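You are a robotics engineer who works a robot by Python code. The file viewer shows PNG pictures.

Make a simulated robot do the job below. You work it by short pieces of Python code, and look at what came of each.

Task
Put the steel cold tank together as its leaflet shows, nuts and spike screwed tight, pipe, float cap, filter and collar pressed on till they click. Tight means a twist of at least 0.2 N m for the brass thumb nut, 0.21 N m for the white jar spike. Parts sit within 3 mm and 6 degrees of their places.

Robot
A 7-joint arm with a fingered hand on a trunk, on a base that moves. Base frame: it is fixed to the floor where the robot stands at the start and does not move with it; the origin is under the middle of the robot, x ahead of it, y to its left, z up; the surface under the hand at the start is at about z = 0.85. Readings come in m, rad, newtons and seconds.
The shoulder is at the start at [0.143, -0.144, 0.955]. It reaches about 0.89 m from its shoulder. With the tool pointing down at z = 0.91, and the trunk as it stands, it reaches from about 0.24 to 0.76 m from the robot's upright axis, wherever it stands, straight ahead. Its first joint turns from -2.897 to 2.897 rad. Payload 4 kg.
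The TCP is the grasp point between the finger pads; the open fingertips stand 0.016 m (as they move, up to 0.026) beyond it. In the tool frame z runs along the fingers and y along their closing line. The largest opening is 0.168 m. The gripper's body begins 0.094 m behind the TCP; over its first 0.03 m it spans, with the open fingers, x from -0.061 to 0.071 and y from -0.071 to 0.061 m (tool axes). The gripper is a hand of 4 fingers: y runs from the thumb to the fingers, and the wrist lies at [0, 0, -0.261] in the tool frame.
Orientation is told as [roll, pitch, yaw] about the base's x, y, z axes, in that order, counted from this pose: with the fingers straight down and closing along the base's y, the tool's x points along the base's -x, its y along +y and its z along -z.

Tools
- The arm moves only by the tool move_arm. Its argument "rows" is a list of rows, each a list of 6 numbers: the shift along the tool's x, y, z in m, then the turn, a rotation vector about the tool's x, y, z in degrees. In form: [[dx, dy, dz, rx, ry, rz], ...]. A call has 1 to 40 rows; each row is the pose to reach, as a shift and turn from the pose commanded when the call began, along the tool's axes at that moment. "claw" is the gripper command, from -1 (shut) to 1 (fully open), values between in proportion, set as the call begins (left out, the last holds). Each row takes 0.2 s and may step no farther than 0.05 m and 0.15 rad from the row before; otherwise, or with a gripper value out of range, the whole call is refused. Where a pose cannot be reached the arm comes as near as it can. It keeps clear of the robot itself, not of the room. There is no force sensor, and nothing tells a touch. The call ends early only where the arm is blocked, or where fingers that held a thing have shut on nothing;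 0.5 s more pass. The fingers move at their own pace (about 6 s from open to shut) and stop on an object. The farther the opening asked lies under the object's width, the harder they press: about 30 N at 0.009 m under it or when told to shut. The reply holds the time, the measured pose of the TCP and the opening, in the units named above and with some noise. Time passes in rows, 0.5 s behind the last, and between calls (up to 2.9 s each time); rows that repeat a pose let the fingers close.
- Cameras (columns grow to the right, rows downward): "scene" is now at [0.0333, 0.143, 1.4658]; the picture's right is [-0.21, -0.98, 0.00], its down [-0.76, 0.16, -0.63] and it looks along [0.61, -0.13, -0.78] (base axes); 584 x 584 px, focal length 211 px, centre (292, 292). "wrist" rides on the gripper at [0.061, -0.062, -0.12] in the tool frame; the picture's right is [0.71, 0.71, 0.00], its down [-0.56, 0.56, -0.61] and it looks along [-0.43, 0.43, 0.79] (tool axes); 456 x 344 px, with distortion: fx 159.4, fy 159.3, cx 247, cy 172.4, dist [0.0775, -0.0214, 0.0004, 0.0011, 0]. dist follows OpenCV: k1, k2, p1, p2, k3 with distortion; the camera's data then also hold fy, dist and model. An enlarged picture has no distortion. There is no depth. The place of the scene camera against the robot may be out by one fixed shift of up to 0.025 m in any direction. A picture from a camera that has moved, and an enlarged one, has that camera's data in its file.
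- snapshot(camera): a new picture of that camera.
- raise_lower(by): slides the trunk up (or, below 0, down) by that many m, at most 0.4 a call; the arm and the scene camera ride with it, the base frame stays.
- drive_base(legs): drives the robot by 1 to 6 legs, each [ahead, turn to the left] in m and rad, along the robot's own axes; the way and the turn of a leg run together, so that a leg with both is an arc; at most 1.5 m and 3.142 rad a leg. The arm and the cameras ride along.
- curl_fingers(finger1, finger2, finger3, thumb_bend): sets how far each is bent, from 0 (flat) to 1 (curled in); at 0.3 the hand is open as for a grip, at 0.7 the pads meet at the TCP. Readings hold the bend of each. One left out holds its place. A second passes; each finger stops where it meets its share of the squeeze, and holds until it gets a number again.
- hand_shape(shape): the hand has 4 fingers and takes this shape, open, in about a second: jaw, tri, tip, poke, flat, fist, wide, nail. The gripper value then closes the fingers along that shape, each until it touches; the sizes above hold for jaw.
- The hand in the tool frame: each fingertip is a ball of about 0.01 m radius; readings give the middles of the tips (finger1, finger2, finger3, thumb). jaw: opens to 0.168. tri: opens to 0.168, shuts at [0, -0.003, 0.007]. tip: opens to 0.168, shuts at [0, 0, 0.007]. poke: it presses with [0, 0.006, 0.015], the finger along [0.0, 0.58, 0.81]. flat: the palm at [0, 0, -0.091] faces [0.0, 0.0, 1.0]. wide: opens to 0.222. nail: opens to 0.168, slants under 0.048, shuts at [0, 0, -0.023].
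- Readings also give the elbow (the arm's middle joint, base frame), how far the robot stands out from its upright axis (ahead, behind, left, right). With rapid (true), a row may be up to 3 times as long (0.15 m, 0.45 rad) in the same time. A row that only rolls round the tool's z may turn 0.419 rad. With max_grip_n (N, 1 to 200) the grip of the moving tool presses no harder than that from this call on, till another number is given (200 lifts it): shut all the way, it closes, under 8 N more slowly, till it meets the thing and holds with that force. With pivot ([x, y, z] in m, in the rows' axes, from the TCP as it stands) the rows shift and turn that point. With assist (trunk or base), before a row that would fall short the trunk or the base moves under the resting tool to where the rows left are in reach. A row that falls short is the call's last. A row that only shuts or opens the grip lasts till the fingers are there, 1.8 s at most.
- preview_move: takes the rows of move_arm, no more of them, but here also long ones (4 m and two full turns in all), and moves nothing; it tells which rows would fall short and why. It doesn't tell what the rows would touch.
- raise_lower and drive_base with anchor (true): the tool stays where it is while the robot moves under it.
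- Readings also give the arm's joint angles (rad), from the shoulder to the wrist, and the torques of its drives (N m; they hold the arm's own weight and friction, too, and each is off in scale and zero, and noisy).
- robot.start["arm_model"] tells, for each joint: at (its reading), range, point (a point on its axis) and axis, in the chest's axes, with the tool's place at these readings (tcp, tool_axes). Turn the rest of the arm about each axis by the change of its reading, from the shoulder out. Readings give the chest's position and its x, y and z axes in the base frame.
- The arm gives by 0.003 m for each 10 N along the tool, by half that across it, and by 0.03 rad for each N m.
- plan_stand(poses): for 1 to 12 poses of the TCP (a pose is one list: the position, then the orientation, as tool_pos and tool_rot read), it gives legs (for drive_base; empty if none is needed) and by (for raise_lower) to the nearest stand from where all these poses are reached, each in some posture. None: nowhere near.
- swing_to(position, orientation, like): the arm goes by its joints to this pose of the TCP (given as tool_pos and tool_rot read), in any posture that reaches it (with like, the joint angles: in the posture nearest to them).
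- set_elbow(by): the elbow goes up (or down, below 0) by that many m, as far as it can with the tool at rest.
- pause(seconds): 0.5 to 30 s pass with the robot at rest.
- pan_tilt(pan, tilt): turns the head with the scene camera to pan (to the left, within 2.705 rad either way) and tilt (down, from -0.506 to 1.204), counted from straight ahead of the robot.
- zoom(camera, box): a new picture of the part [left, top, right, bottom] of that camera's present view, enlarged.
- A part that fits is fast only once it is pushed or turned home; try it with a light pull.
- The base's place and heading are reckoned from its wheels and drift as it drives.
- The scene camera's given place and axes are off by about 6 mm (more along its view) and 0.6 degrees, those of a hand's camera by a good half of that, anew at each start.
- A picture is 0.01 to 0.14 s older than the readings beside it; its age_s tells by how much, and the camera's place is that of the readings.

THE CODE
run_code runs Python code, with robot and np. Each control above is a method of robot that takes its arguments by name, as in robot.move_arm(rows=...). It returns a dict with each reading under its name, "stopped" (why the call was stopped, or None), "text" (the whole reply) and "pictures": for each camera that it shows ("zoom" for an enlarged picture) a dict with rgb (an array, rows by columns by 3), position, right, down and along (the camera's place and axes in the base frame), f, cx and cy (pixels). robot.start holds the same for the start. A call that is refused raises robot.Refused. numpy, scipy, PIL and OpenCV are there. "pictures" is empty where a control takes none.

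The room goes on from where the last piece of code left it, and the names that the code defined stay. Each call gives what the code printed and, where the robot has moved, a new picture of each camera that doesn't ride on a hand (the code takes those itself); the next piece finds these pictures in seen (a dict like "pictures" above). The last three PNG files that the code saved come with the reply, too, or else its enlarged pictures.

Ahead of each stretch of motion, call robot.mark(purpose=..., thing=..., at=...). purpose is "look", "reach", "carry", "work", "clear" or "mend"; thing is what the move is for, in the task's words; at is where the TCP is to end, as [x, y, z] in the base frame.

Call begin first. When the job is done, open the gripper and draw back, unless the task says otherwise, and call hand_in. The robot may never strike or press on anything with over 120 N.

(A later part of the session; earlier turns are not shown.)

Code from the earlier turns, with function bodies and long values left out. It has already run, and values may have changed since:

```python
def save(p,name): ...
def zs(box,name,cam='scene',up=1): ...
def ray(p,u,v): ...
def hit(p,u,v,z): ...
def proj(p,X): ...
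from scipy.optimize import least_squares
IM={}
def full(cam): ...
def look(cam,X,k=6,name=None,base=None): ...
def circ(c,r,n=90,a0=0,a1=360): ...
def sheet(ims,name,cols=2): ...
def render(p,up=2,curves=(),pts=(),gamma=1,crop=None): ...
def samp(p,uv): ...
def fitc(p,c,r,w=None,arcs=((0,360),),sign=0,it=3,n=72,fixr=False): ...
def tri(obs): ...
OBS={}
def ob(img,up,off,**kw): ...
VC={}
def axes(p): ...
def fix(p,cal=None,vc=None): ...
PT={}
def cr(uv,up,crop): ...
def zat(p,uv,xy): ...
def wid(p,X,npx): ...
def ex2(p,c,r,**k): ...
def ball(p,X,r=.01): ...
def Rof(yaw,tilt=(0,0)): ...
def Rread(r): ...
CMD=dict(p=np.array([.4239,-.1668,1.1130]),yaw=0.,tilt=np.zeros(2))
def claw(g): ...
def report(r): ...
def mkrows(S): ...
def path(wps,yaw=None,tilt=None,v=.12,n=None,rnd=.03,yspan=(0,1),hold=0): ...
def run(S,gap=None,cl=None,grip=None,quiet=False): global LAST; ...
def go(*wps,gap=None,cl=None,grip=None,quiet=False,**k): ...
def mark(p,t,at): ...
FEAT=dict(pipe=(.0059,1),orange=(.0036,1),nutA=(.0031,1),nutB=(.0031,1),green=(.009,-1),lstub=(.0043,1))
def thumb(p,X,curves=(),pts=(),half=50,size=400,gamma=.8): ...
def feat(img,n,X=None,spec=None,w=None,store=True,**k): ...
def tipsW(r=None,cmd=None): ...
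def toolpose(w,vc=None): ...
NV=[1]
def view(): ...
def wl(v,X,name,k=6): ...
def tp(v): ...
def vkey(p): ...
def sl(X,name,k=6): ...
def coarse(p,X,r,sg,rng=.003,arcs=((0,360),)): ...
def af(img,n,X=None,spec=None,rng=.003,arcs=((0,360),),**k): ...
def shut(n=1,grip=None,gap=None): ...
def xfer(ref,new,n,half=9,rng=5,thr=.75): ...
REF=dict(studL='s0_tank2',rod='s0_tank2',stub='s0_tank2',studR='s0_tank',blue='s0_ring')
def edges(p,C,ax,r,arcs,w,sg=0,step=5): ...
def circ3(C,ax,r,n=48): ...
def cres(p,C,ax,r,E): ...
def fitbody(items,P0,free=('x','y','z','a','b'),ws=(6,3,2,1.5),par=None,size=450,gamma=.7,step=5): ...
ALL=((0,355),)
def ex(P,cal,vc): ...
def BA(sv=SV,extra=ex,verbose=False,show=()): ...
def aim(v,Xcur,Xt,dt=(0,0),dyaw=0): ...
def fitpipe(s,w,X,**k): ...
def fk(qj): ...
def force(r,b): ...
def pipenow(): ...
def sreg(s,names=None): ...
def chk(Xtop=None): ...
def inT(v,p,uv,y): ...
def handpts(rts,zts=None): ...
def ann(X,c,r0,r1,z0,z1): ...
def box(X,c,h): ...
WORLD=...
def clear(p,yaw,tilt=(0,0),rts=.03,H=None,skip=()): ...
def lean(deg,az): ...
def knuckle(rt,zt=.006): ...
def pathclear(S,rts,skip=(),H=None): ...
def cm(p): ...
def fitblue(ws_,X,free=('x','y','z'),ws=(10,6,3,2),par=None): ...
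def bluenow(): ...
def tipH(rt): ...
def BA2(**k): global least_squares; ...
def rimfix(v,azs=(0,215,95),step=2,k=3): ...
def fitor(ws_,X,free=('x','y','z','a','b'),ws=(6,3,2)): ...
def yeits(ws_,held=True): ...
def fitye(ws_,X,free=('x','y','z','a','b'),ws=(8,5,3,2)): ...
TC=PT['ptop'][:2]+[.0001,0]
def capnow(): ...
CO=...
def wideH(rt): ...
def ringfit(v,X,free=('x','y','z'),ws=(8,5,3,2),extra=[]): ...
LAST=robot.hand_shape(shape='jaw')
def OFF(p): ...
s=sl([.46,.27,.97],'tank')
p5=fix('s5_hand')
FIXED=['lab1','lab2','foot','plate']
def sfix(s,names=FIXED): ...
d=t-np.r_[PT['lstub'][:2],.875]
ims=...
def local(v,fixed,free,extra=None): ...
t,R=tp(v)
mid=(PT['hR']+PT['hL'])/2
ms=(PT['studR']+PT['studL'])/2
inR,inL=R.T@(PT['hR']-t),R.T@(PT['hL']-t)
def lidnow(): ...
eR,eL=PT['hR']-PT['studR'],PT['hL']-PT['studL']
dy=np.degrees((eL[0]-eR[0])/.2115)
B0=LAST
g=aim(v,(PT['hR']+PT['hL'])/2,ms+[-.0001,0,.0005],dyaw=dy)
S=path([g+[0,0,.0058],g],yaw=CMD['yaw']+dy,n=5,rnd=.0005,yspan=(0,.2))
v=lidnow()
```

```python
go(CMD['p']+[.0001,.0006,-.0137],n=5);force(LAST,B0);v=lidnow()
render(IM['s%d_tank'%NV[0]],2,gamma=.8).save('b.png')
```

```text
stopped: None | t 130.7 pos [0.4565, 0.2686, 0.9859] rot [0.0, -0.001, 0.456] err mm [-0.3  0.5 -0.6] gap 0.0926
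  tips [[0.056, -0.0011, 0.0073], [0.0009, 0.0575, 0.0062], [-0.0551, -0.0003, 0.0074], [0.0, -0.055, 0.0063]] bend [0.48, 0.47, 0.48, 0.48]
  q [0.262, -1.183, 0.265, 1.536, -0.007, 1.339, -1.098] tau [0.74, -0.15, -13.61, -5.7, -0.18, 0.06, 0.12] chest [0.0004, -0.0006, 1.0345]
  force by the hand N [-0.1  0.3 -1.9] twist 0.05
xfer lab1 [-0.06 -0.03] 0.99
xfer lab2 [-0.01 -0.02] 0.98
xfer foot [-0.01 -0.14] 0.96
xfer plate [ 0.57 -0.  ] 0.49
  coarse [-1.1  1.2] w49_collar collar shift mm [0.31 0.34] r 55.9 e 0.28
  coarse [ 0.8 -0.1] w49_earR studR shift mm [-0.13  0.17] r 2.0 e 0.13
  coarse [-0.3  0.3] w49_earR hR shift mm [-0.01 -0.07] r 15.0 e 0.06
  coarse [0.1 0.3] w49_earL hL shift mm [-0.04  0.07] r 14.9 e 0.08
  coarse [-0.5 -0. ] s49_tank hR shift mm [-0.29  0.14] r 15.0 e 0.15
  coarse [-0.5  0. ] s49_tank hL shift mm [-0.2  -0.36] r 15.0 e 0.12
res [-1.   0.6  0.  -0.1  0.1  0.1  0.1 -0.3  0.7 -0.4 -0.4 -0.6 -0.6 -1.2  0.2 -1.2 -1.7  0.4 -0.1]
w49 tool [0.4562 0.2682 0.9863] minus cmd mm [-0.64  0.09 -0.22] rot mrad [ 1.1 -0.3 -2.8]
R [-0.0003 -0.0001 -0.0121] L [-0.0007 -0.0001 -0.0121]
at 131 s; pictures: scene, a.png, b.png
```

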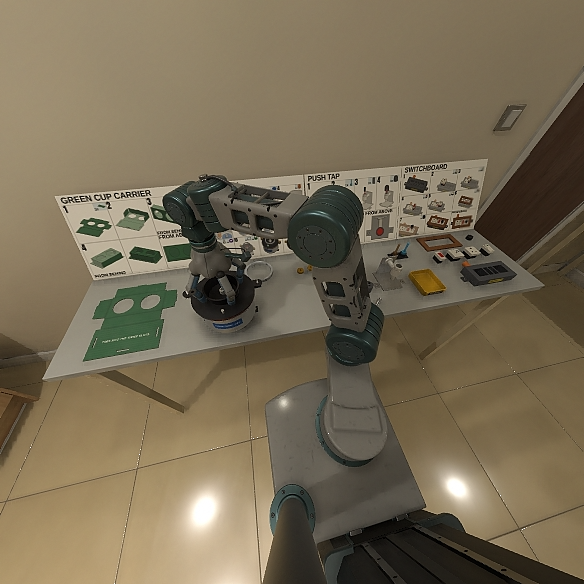

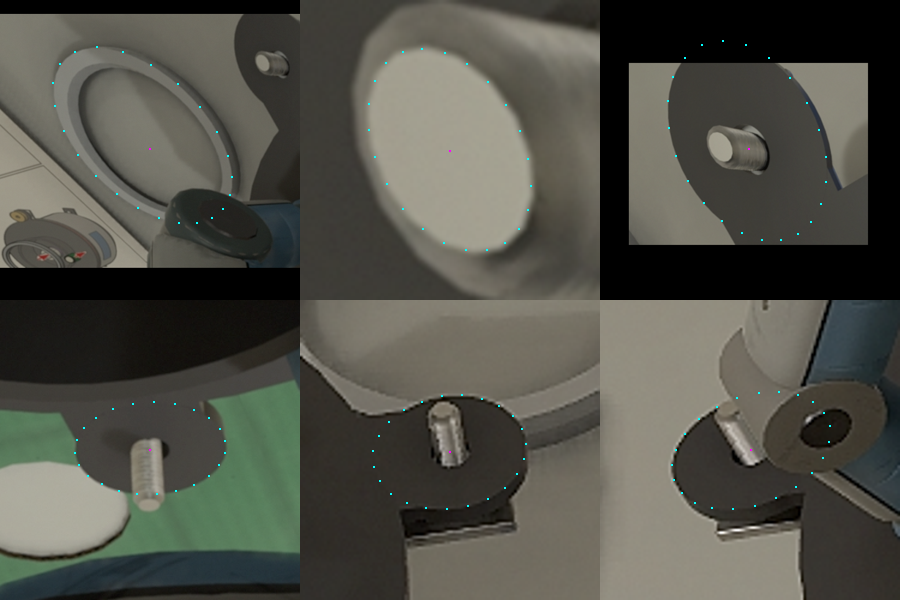

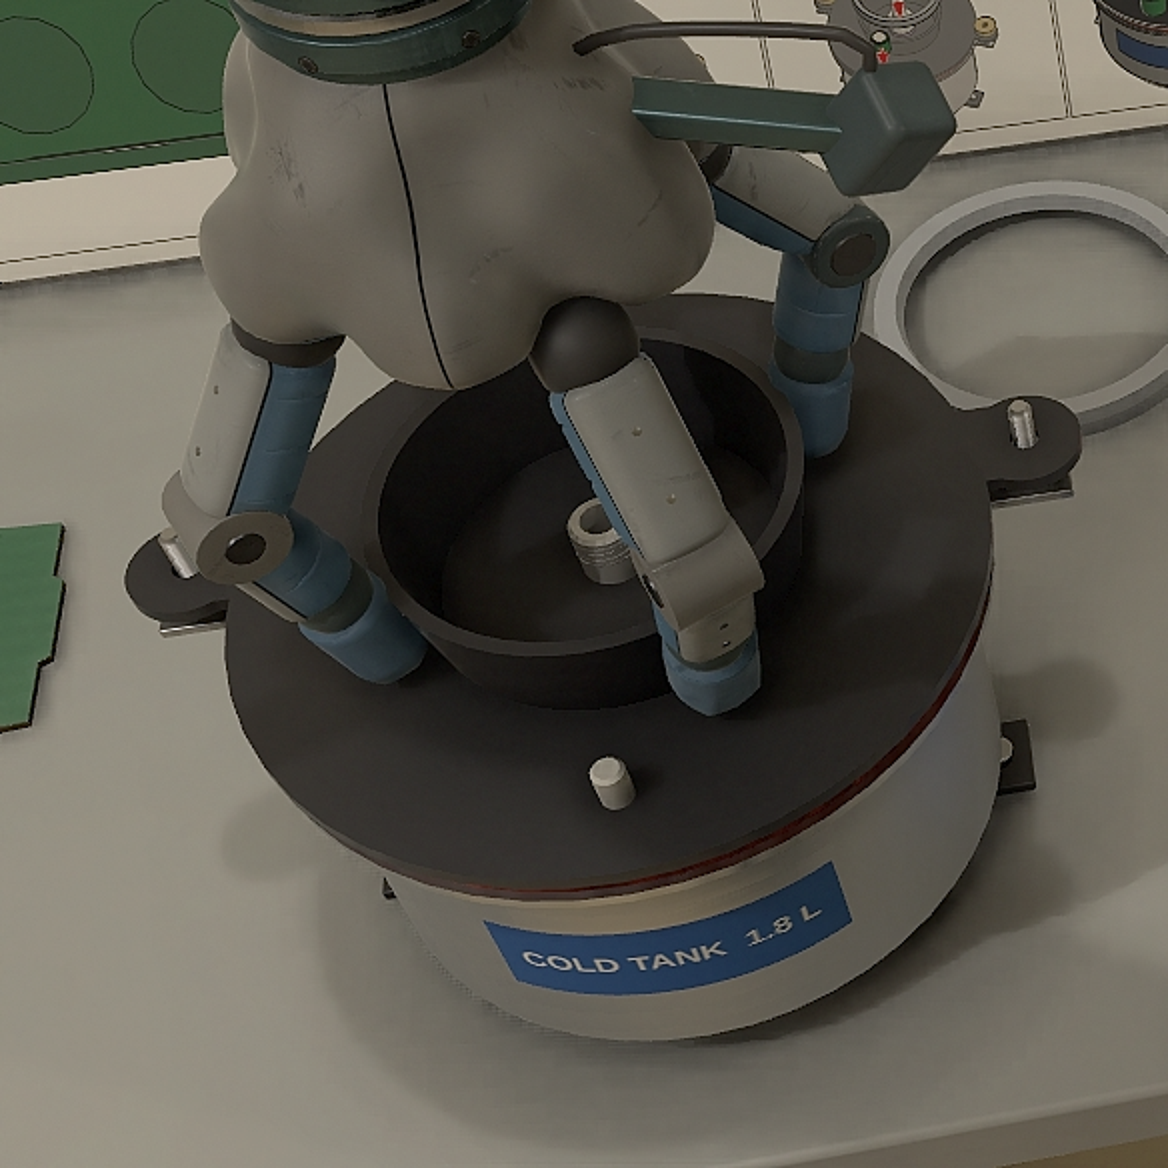

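```python
ZL=.9656
WORLD['lid']=lambda X:np.min([ann(X,TC,0,.0945,.961,ZL),ann(X,TC,.048,.053,.985,.9961),ann(X,TC,.045,.05,ZL,.986),ann(X,TC,0,.008,ZL,.982),ann(X,TC-[.073,0],0,.004,ZL,.976)],0)
mark('clear','black lid',CMD['p']+[0,0,.06])
shut(gap=.122)
g=cm(np.r_[PT['nutA'][:2],.8675])
S=path([CMD['p']+[0,0,.062],[*g[:2],1.04],g+[0,0,.03]],yaw=56,n=22,rnd=.03,yspan=(.15,.8))
run(S[:4],quiet=True);print(S[3])
mark('reach','brass thumb nut',g);print(pathclear(S[4:],.06))
run(S[4:],gap=.04)
v=view();tp(v);render(fix(v),3,pts=proj(fix(v),[PT[n] for n in ['nutA','nutB','green']]),gamma=.9).save('a.png')
s=sl([.46,.27,.97],'tank');sfix(s,['lab1','lab2','foot']);render(IM[s],2,gamma=.8).save('b.png')
```

```text
stopped: None | t 131.9 pos [0.4558, 0.2691, 0.9849] rot [-0.002, -0.001, 0.456] err mm [-1.   1.  -1.6] gap 0.1239
  tips [[0.071, -0.0005, 0.0072], [0.0001, 0.0717, 0.0068], [-0.0711, -0.0002, 0.0072], [-0.0002, -0.0711, 0.0071]] bend [0.41, 0.41, 0.41, 0.4]
  q [0.26, -1.185, 0.267, 1.539, 0.003, 1.335, -1.105] tau [0.69, -0.37, -14.22, -5.56, -0.07, 0.11, 0.05] chest [0.0004, -0.0005, 1.0345]
[ 0.4591  0.2638  1.0376 27.0093  0.      0.    ]
((0.0269, 'lid', 'd1'), 0)
stopped: None | t 137.4 pos [0.6006, -0.0098, 0.898] rot [0.001, 0.002, 0.973] err mm [-1.1  0.8 -0.5] gap 0.0396
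  tips [[0.0295, 0.0003, 0.0072], [0.0006, 0.0291, 0.0068], [-0.0289, 0.0001, 0.0062], [-0.0005, -0.0299, 0.0067]] bend [0.61, 0.61, 0.61, 0.61]
  q [0.764, -1.011, 0.508, 1.494, -0.002, 1.141, -2.299] tau [0.18, -0.03, -16.46, -5.63, -0.23, 0.12, 0.09] chest [0.0004, -0.0006, 1.0345]
w50 tool [ 0.6005 -0.0104  0.8982] minus cmd mm [-1.14  0.16 -0.26] rot mrad [ 0.3  1.1 -4.6]
xfer lab1 [-0.16 -0.05] 1.0
xfer lab2 [-0.2  -0.06] 0.99
xfer foot [-0.19 -0.12] 0.97
at 137 s; pictures: scene, a.png, b.png
```

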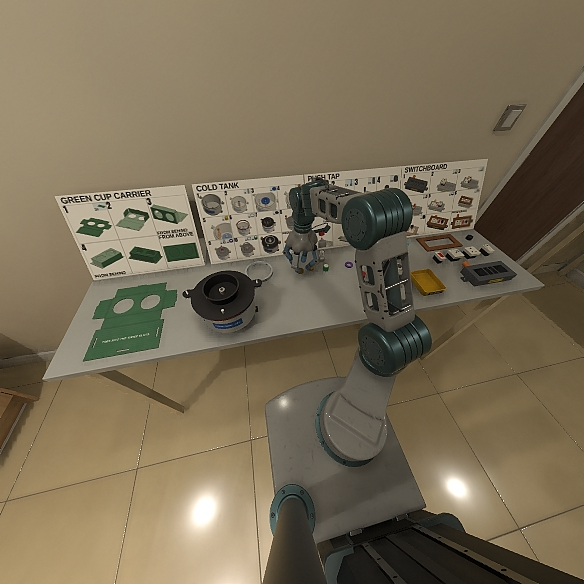

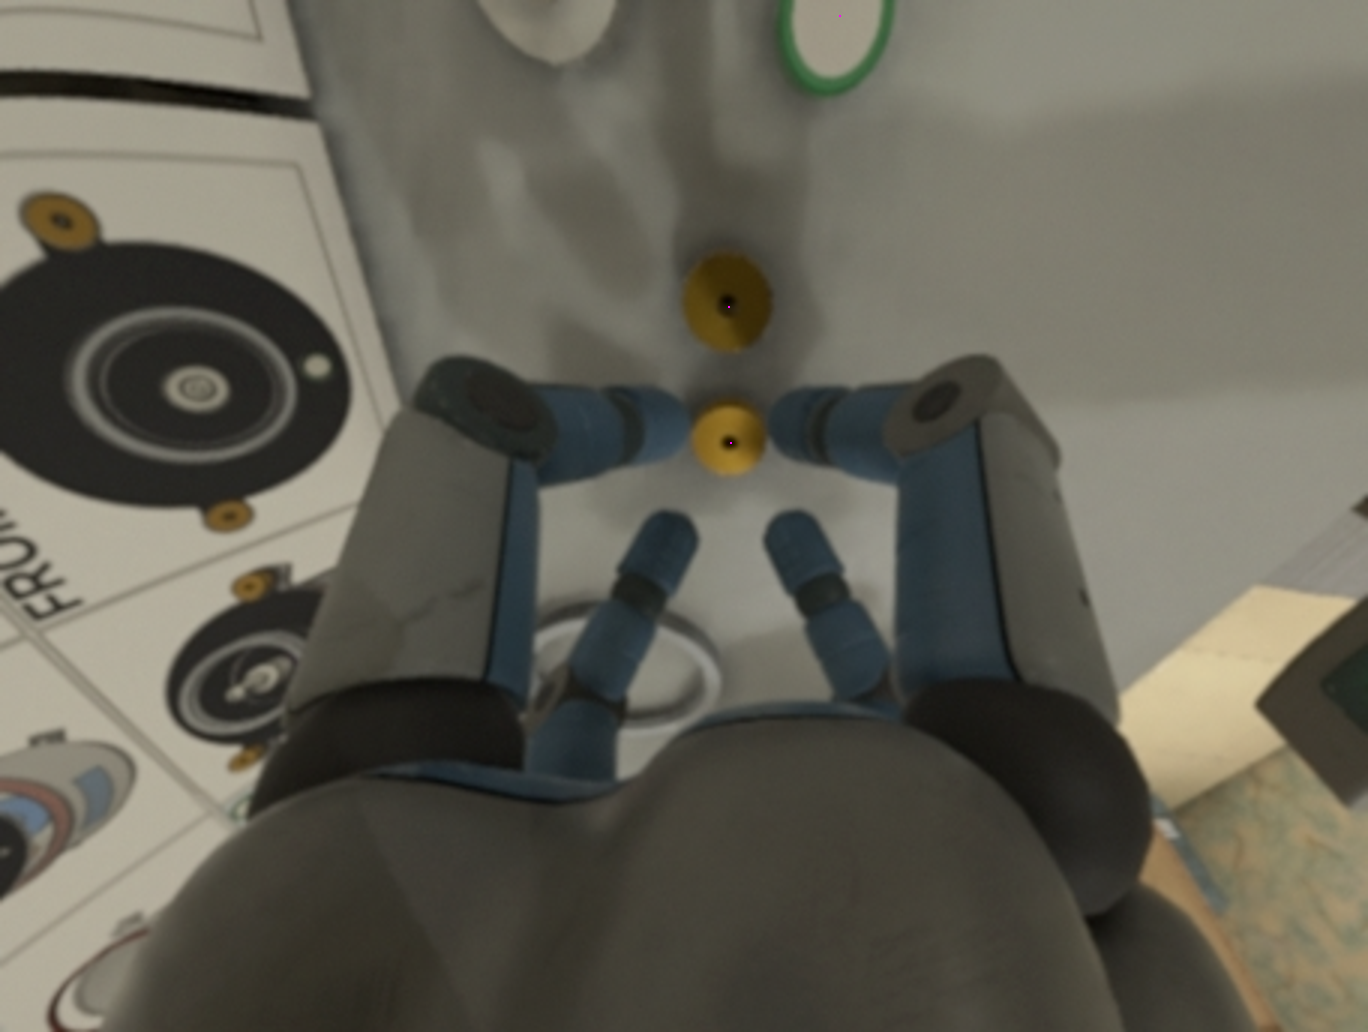

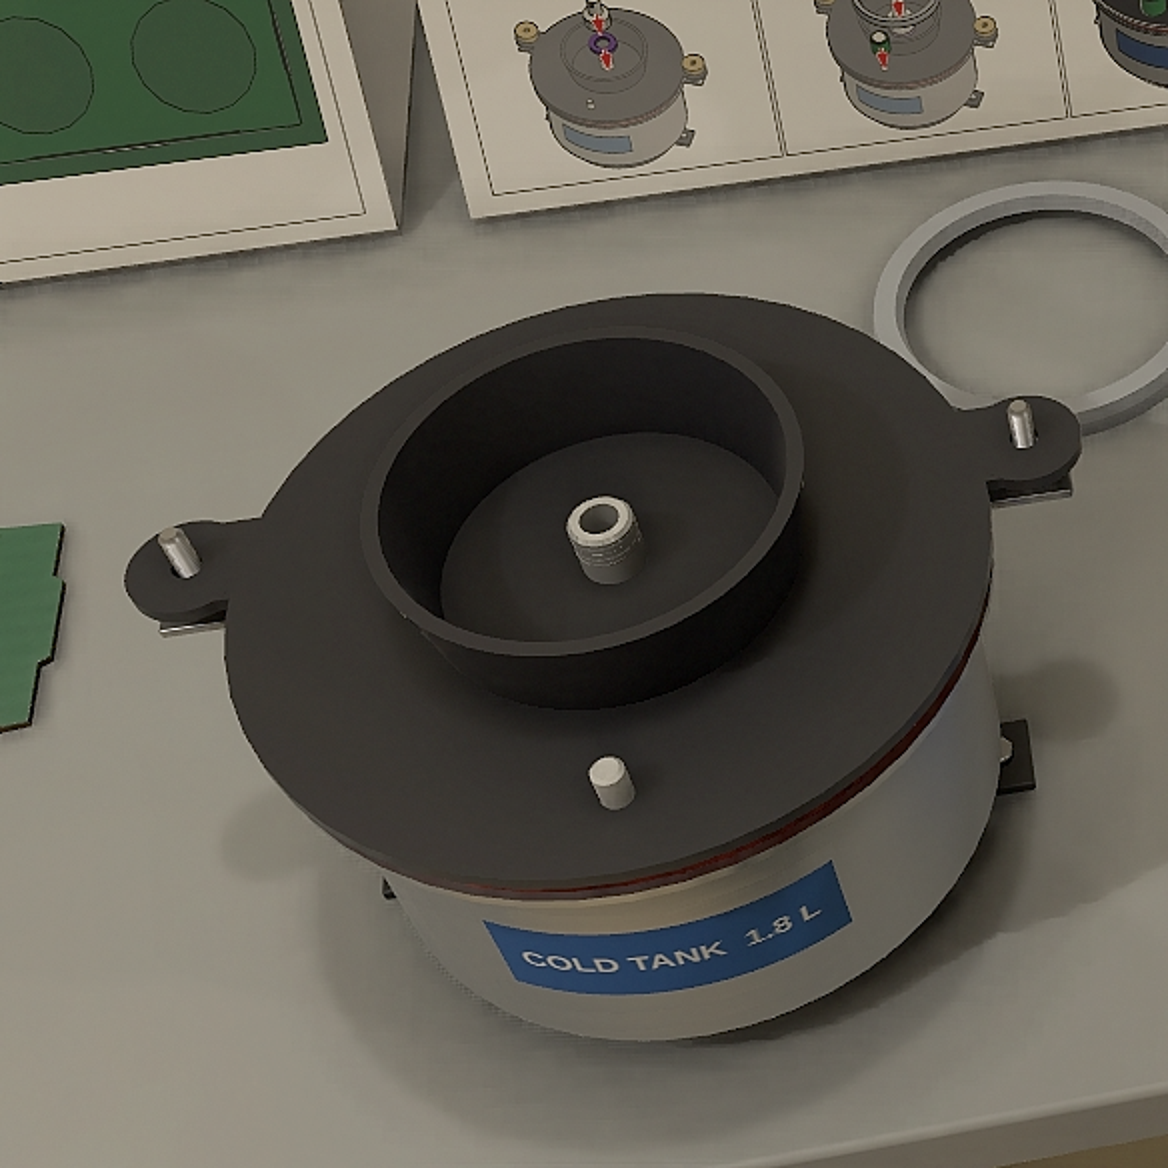

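```python
PT['lst']=np.r_[TC,ZL+.0161];FEAT['lst']=FEAT['lstub'];PT['vnt']=np.r_[TC-[.073,0],ZL+.010];FEAT['vnt']=(.0033,0)
ims=[af(s,'lst'),af(s,'vnt')]+[af(wl(v,PT[n],n),n) for n in ['nutA','nutB']];sreg(v);t,R=tp(v)
g=aim(v,t,np.r_[PT['nutA'][:2],.8668]);B0=LAST
go(g+[0,0,.015],g,n=5);force(LAST,B0)
v=view();ims+=[af(wl(v,PT[n],n),n) for n in ['nutA','nutB']];sreg(v);t,R=tp(v);e=PT['nutA']-t;print(e)
q,im=fitbody([(v+'_nutA',0,.0033,ALL,0),(v+'_nutA',0,'r',((100,260),),0),(v+'_nutA','h','r',((-25,25),),0)],PT['nutA'],free=('x','y','r','h'),par=dict(r=.0135,h=-.0105),ws=(6,3,2),size=300,step=3);NU={k:q[k] for k in 'rh'}
run(path([CMD['p']+[e[0],e[1],-.0002]],n=2,hold=3),cl=-1,grip=12);force(LAST,B0)
v=view();af(wl(v,PT['nutB'],'nutB'),'nutB');sreg(v);t,R=tp(v);w=wl(v,PT['nutA'],'nut')
sheet(ims+im,'a.png',4);render(IM[w],2,gamma=.8).save('b.png')
```

```text
coarse [-0.6 -0.2] s50_tank lst shift mm [-0.08  0.11] r 4.87 e 0.09
  coarse [0.1 0.5] s50_tank vnt shift mm [-0.75 -0.77] r 4.02 e 0.11
  coarse [ 0.6 -0.3] w50_nutA nutA shift mm [0.03 0.04] r 3.28 e 0.04
  coarse [ 0.6 -0.1] w50_nutB nutB shift mm [-0.02  0.03] r 3.35 e 0.12
w50 tool [ 0.6    -0.0105  0.8988] minus cmd mm [-1.71  0.11  0.28] rot mrad [ 0.4  1.3 -4.4]
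stopped: None | t 138.5 pos [0.6026, -0.0104, 0.8669] rot [0.001, 0.001, 0.972] err mm [-0.4  0.4  0.4] gap 0.04
  tips [[0.0295, 0.0003, 0.0072], [0.0006, 0.0291, 0.0068], [-0.0289, 0.0001, 0.0062], [0.0003, -0.0293, 0.0065]] bend [0.61, 0.61, 0.61, 0.6]
  q [0.77, -1.014, 0.559, 1.525, -0.002, 1.058, -2.299] tau [1.06, -0.68, -15.08, -4.36, -0.18, -0.02, 0.03] chest [0.0003, -0.0006, 1.0346]
  force by the hand N [ 0.4  0.  -4.2] twist -0.06
  coarse [1.  1.1] w51_nutA nutA shift mm [-0.05 -0.07] r 3.28 e 0.04
  coarse [1. 1.] w51_nutB nutB shift mm [-0.01  0.05] r 3.35 e 0.15
w51 tool [ 0.6018 -0.0105  0.8678] minus cmd mm [-1.14  0.3   1.29] rot mrad [ 1.5  2.  -5.1]
[-0.0006 -0.0002 -0.0046]
fit {'x': (0.60125, 1e-05), 'y': (-0.01068, 1e-05), 'r': (0.01355, 2e-05), 'h': (-0.00896, 7e-05)} med 0.16 n [119, 54, 17]
stopped: None | t 140.5 pos [0.6011, -0.0089, 0.8676] rot [0.003, 0.001, 0.973] err mm [-1.3  2.1  1.3] gap 0.0243
  tips [[0.0203, -0.0001, 0.006], [0.0001, 0.0204, 0.0063], [-0.0195, -0.0002, 0.006], [0.0003, -0.0195, 0.006]] bend [0.65, 0.65, 0.66, 0.65]
  q [0.771, -1.014, 0.56, 1.527, -0.003, 1.056, -2.297] tau [1.5, 0.02, -14.53, -4.17, 0.05, 0.06, 0.05] chest [0.0001, -0.0005, 1.0345]
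  force by the hand N [ 0.4 -1.2 -5. ] twist -0.04
  coarse [ 0.8 -0.3] w52_nutB nutB shift mm [0.06 0.12] r 3.35 e 0.16
w52 tool [ 0.6011 -0.01    0.8671] minus cmd mm [-1.26  0.98  0.8 ] rot mrad [ 3.4  3.  -4. ]
at 141 s; pictures: scene, a.png, b.png
```

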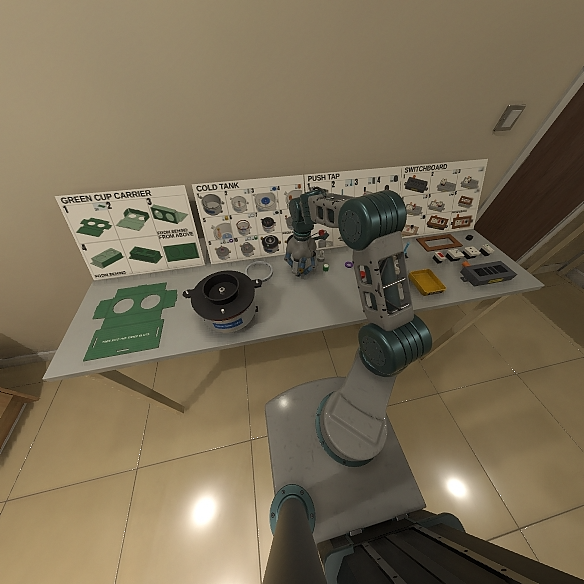

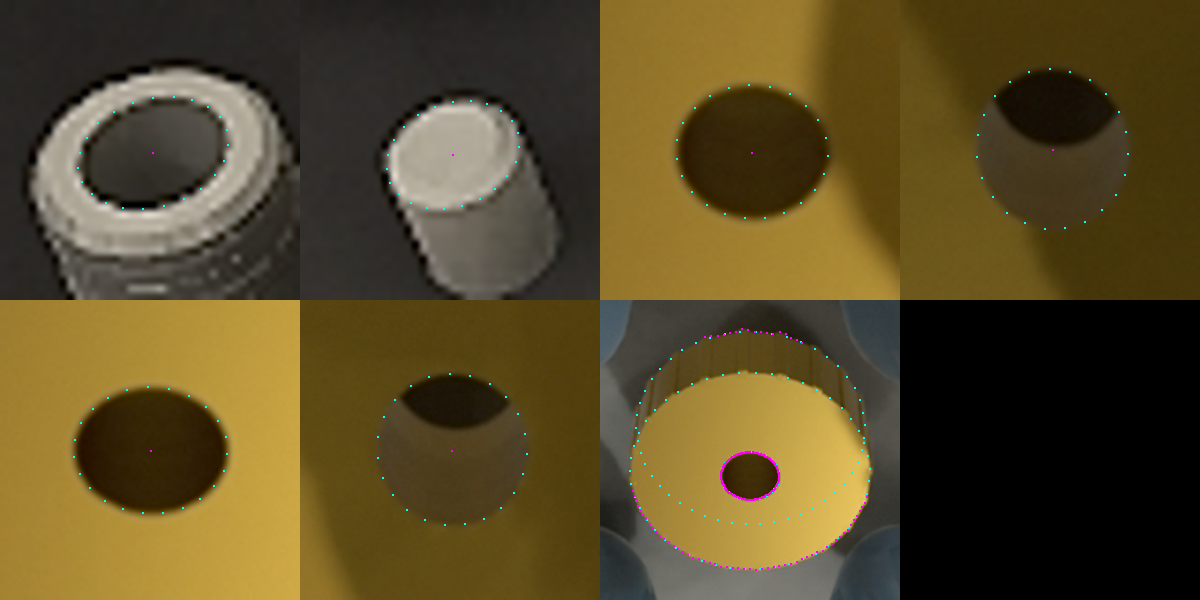

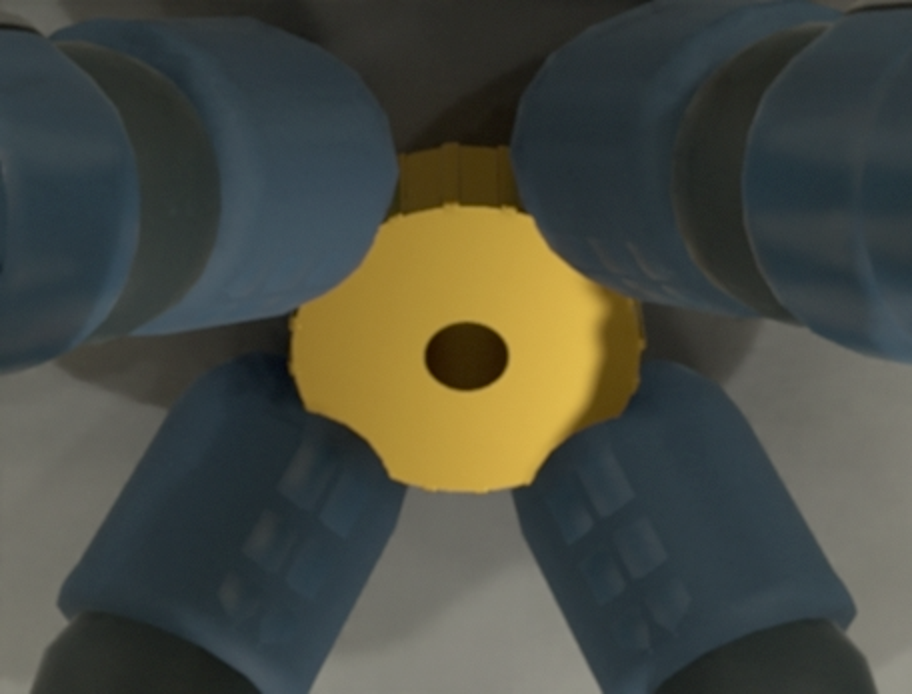

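```python
def fitnut(w,X,free=('x','y','z','a','b'),ws=(8,5,3,2),s=None):
    its=[(w,0,.0033,ALL,0),(w,0,'r',((-15,15),(80,105),(162,198),(255,280)),0),(w,'h','r',((-12,12),),0)]
    if s:its+=[(s,0,.0033,ALL,1)]
    return fitbody(its,X,free=free,par=NU,ws=ws,step=2,size=400)
q,ims=fitnut(w,t-[0,0,.004]);inh=R.T@(q['P']-t);print(inh)
g=cm(PT['studL']+[0,0,.0435]);mark('carry','brass thumb nut',PT['studL']+[0,0,.016])
S=path([CMD['p']+[0,0,.18],[*g[:2],1.05],g],yaw=128,n=23,rnd=.05,yspan=(.2,.85));print(pathclear(S,.02),robot.preview_move(rows=mkrows(S))['text'])
run(S)
v=view();tp(v);render(fix(v),3,pts=proj(fix(v),[PT[n] for n in ['studL','lst','vnt']]),gamma=.9).save('a.png')
s=sl([.46,.29,.97],'tank');sfix(s,['lab1','lab2','foot']);render(IM[s],2,gamma=.8).save('b.png')
```

```text
fit {'x': (0.6003, 2e-05), 'y': (-0.00989, 0.0001), 'z': (0.86339, 0.00014), 'a': (-0.01519, 0.00574), 'b': (-0.00363, 0.00258)} med 0.12 n [178, 59, 11]
[0.0004 0.0008 0.0037]
((0.0315, 'studL', 'd1'), 22) every row is in reach
fingertips at the last pose, as now bent (base frame): [[0.489, 0.359, 1.016], [0.459, 0.363, 1.016], [0.464, 0.391, 1.016], [0.491, 0.387, 1.016]]
stopped: None | t 145.6 pos [0.4762, 0.376, 1.0232] rot [0.002, -0.001, 2.229] err mm [-0.2  1.3  1. ] gap 0.0238
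  tips [[0.0203, -0.0001, 0.006], [0.0001, 0.0204, 0.0063], [-0.0195, -0.0002, 0.006], [0.0003, -0.0195, 0.006]] bend [0.65, 0.65, 0.66, 0.64]
  q [-0.103, -0.78, 0.504, 1.066, -0.466, 1.571, -2.45] tau [1.36, -0.38, -17.24, -5.76, -0.23, 0.01, 0.1] chest [-0.0009, 0.0006, 1.0347]
w53 tool [0.4747 0.3734 1.0218] minus cmd mm [-1.77 -1.24 -0.46] rot mrad [-2.4  1.3 -3.4]
xfer lab1 [0.56 0.47] 0.98
xfer lab2 [0.43 0.45] 0.99
xfer foot [0.32 0.43] 0.97
at 146 s; pictures: scene, a.png, b.png
```

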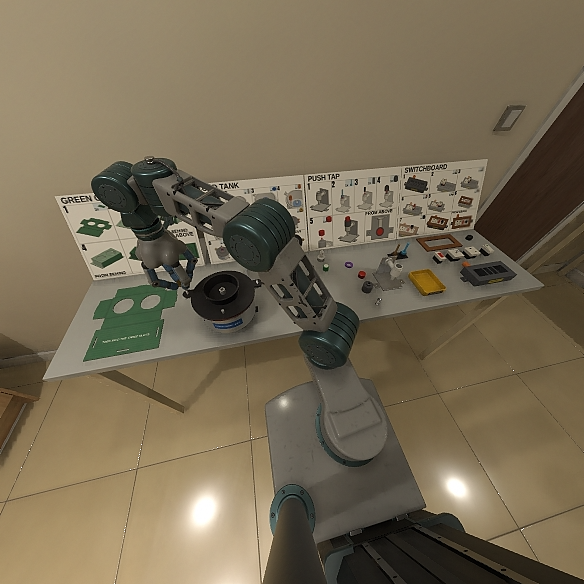

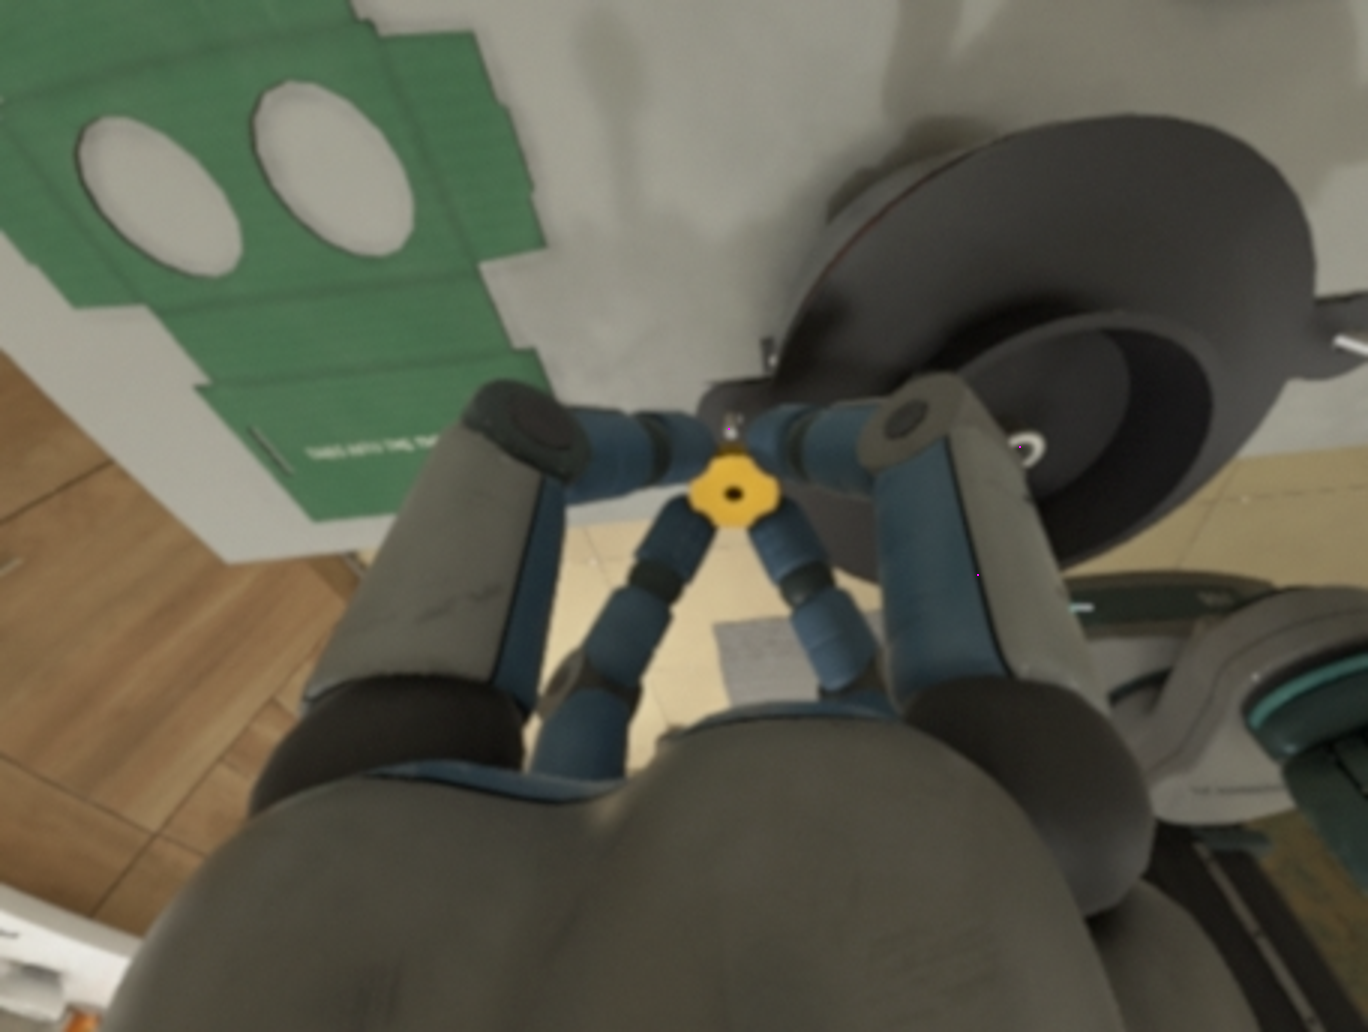

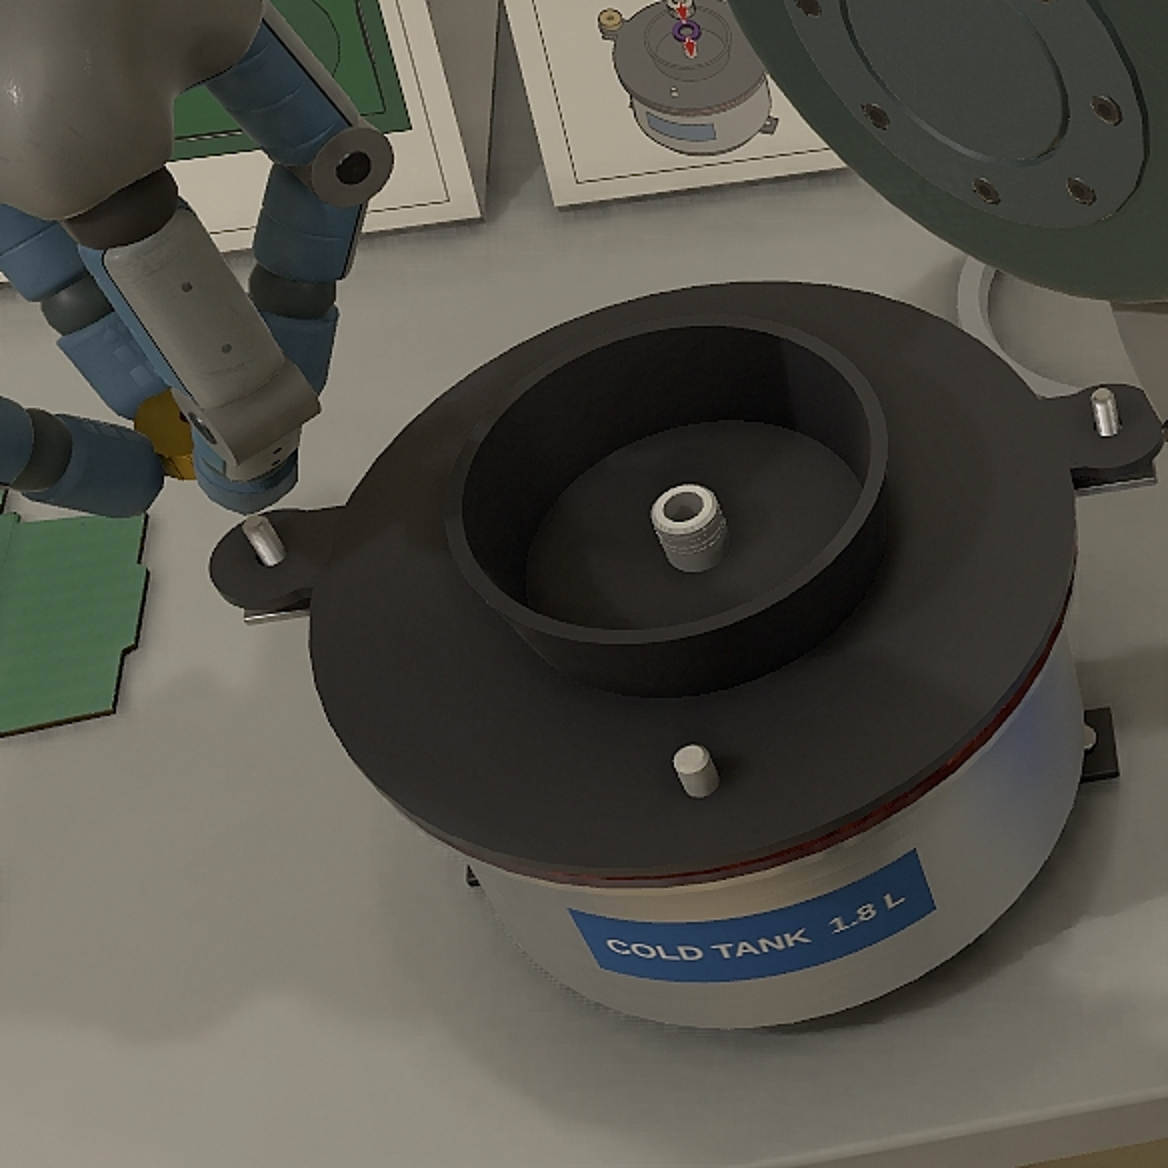

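```python
w=wl(v,CMD['p']-[0,0,.02],'nut')
ims=[af(w,'studL',rng=.0025),af(wl(v,PT['lst'],'lst'),'lst',arcs=((200,380),),fixr=True,rng=.003),af(s,'lst')]
xfer('s0_tank2','s50_tank','studL',half=4,thr=.3);OBS.pop(('s50_tank','studL'),None)
local(v,['studL'],['lst'],lambda P:[(P['lst'][2]-ZL-.0160)/.0003]);t,R=tp(v);print(PT['lst'])
q,im2=fitnut(w,t+R@inh);foot=q['P']-.0145*np.array([0,0,1]);print(R.T@(q['P']-t),foot-PT['studL'])
sheet(ims+im2,'a.png',4)
```

```text
coarse [-1.6 -0.5] w53_nut studL shift mm [-0.01  0.1 ] r 2.07 e 0.09
  coarse [-2.4 -0.7] w53_lst lst shift mm [0.05 0.  ] r 4.9 e 0.08
  coarse [-0.6  0.3] s53_tank lst shift mm [-0.08 -0.4 ] r 4.89 e 0.08
xfer studL [-0.11 -0.2 ] 0.81
res [ 0.1  0.1 -0.1 -0.   0.  -0.1 -0.2  0.1  1.4  0.4 -0.3  0.1 -0.3  0.1  0.2]
w53 tool [0.4761 0.3739 1.0215] minus cmd mm [-0.34 -0.8  -0.77] rot mrad [-2.3  1.  -3.3]
[0.4555 0.2688 0.9817]
fit {'x': (0.4759, 0.00011), 'y': (0.3732, 2e-05), 'z': (1.01757, 0.00016), 'a': (-0.01278, 0.00317), 'b': (-0.00788, 0.00585)} med 0.08 n [178, 61, 13]
[0.0004 0.0006 0.0039] [-0.0001 -0.0014  0.0253]
at 146 s; pictures: a.png
```

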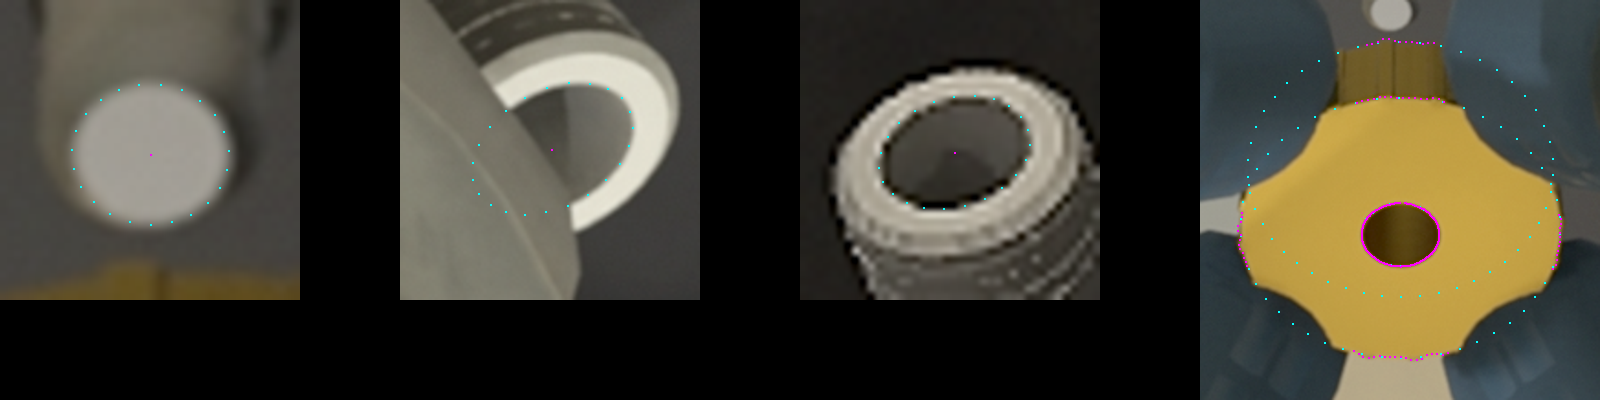

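```python
p=fix(v);ims=[]
for n,uv in dict(c1=(158,193),c2=(332,165)).items():
    X=hit(p,*np.array(uv)/3,.850);i=wl(v,X,n,3);c_,r_,e_,E_=fitc(fix(i),X,.032,w=.008,sign=-1,it=5);PT[n]=c_;FEAT[n]=(r_,-1);print(n,c_,r_,e_)
inh=R.T@(q['P']-t);g=aim(v,foot,PT['studL']+[0,0,.002]);B0=LAST
go(g+[0,0,.01],g,n=5)
def nutnow(marks,stud,show=True):
    v=view();ims=[af(wl(v,PT[n],n,3 if n in('c1','c2','collar') else 6),n,fixr=True) for n in marks];sreg(v);t,R=tp(v)
    w=wl(v,CMD['p']-[0,0,.012],'nut');q,im2=fitnut(w,t+R@inh);print('in hand',R.T@(q['P']-t),'foot-stud',q['P']-[0,0,.0145]-PT[stud])
    sheet(ims+im2+[render(fix(v),1.1)],'a.png',4);return v,q
v,q=nutnow(['c1','c2'],'studL')
```

```text
c1 [0.5662 0.6427 0.85  ] 0.03201997970018972 0.29516899723626405
c2 [0.5664 0.553  0.85  ] 0.032271101474411576 0.30615530563347537
stopped: None | t 147.2 pos [0.4763, 0.3774, 0.9982] rot [0.002, -0.001, 2.229] err mm [-0.3  1.3 -0.7] gap 0.0237
  tips [[0.0203, -0.0001, 0.006], [0.0001, 0.0204, 0.0063], [-0.0204, 0.0007, 0.0058], [0.0003, -0.0195, 0.006]] bend [0.65, 0.65, 0.65, 0.64]
  q [0.073, -0.99, 0.641, 0.934, -0.525, 1.569, -2.358] tau [0.32, -0.07, -19.11, -5.35, -0.14, 0.01, 0.05] chest [-0.0008, 0.0005, 1.0346]
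  coarse [0.7 2.1] w54_c1 c1 shift mm [-0.1   0.32] r 32.02 e 0.32
  coarse [0.6 1.8] w54_c2 c2 shift mm [0.04 0.17] r 32.27 e 0.31
w54 tool [0.4764 0.3751 0.9975] minus cmd mm [-0.18 -0.99 -1.45] rot mrad [-1.   2.3 -4.9]
fit {'x': (0.47614, 0.0001), 'y': (0.37465, 2e-05), 'z': (0.99364, 0.00014), 'a': (-0.0229, 0.0027), 'b': (0.0025, 0.00624)} med 0.18 n [178, 61, 13]
in hand [0.0002 0.0005 0.0038] foot-stud [0.0001 0.0001 0.0014]
at 147 s; pictures: scene
```

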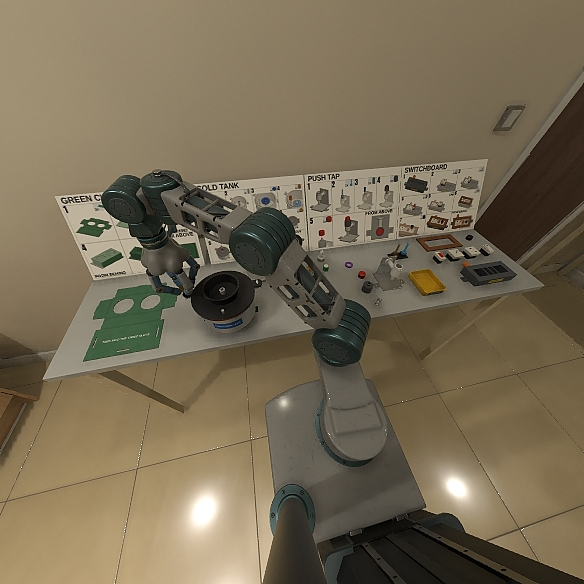

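```python
B0=LAST
go(CMD['p']-[0,0,.005],n=3);force(LAST,B0);v,q=nutnow(['c1','c2'],'studL')
```

```text
stopped: None | t 148.3 pos [0.4766, 0.3761, 0.9932] rot [0.002, -0.001, 2.229] err mm [ 0.   0.  -0.7] gap 0.0237
  tips [[0.0203, -0.0001, 0.006], [0.0001, 0.0204, 0.0063], [-0.0204, 0.0007, 0.0058], [0.0003, -0.0195, 0.006]] bend [0.65, 0.65, 0.65, 0.64]
  q [0.108, -1.03, 0.665, 0.908, -0.538, 1.569, -2.34] tau [0.22, -0.16, -19.42, -5.43, -0.14, 0.02, 0.07] chest [-0.0008, 0.0006, 1.0346]
  force by the hand N [-0.2 -0.   0.6] twist 0.02
  coarse [-0.1  1.4] w55_c1 c1 shift mm [-0.02  0.39] r 32.02 e 0.33
  coarse [-0.6  1.1] w55_c2 c2 shift mm [0.3  0.27] r 32.27 e 0.32
w55 tool [0.4758 0.3749 0.9922] minus cmd mm [-0.83 -1.11 -1.72] rot mrad [-0.1  2.8 -5.2]
fit {'x': (0.47544, 0.00011), 'y': (0.3745, 2e-05), 'z': (0.98831, 0.00016), 'a': (-0.01954, 0.00304), 'b': (0.00114, 0.00753)} med 0.23 n [178, 61, 11]
in hand [0.0002 0.0005 0.0039] foot-stud [-0.0006 -0.0001 -0.0039]
at 148 s; pictures: scene
```

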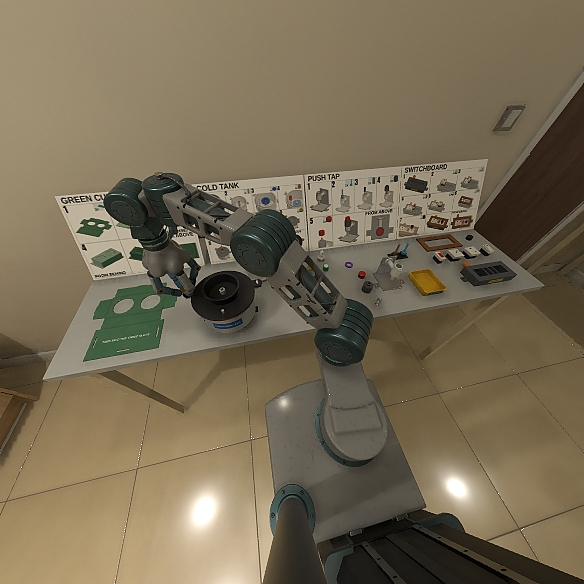

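```python
go(CMD['p']+[.0004,0,-.0055],n=3);force(LAST,B0);v,q=nutnow(['c1','c2'],'studL')
import os,time; print(os.getcwd(), [(f,round(time.time()-os.path.getmtime(f))) for f in os.listdir('.') if f.endswith('png')])
render(fix(v),2.5).save('b.png')
```

```text
stopped: None | t 149.5 pos [0.4764, 0.3775, 0.9878] rot [0.002, -0.001, 2.229] err mm [-0.6  1.4 -0.6] gap 0.0246
  tips [[0.0203, -0.0001, 0.006], [0.0001, 0.0204, 0.0063], [-0.0183, -0.001, 0.0068], [0.0005, -0.0207, 0.0057]] bend [0.65, 0.65, 0.66, 0.64]
  q [0.136, -1.063, 0.695, 0.88, -0.546, 1.569, -2.327] tau [0.03, -0.16, -19.31, -5.74, -0.1, -0.26, 0.05] chest [-0.0009, 0.0004, 1.0347]
  force by the hand N [0.5 1.  0.4] twist 0.0
  coarse [0.6 2.8] w56_c1 c1 shift mm [-0.07  0.94] r 32.02 e 0.36
  coarse [0.5 2.9] w56_c2 c2 shift mm [-0.05 -0.11] r 32.27 e 0.41
w56 tool [0.4757 0.3746 0.9875] minus cmd mm [-1.31 -1.48 -0.89] rot mrad [-1.8  1.4 -4.9]
fit {'x': (0.47564, 0.00012), 'y': (0.37419, 2e-05), 'z': (0.98387, 0.00017), 'a': (-0.00575, 0.00307), 'b': (0.00266, 0.00694)} med 0.21 n [178, 61, 9]
in hand [0.0003 0.0003 0.0037] foot-stud [-0.0004 -0.0004 -0.0084]
/workdir/runs/start0 [('a.png', 0), ('c.png', 225), ('b.png', 70)]
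at 149 s; pictures: scene, b.png
```

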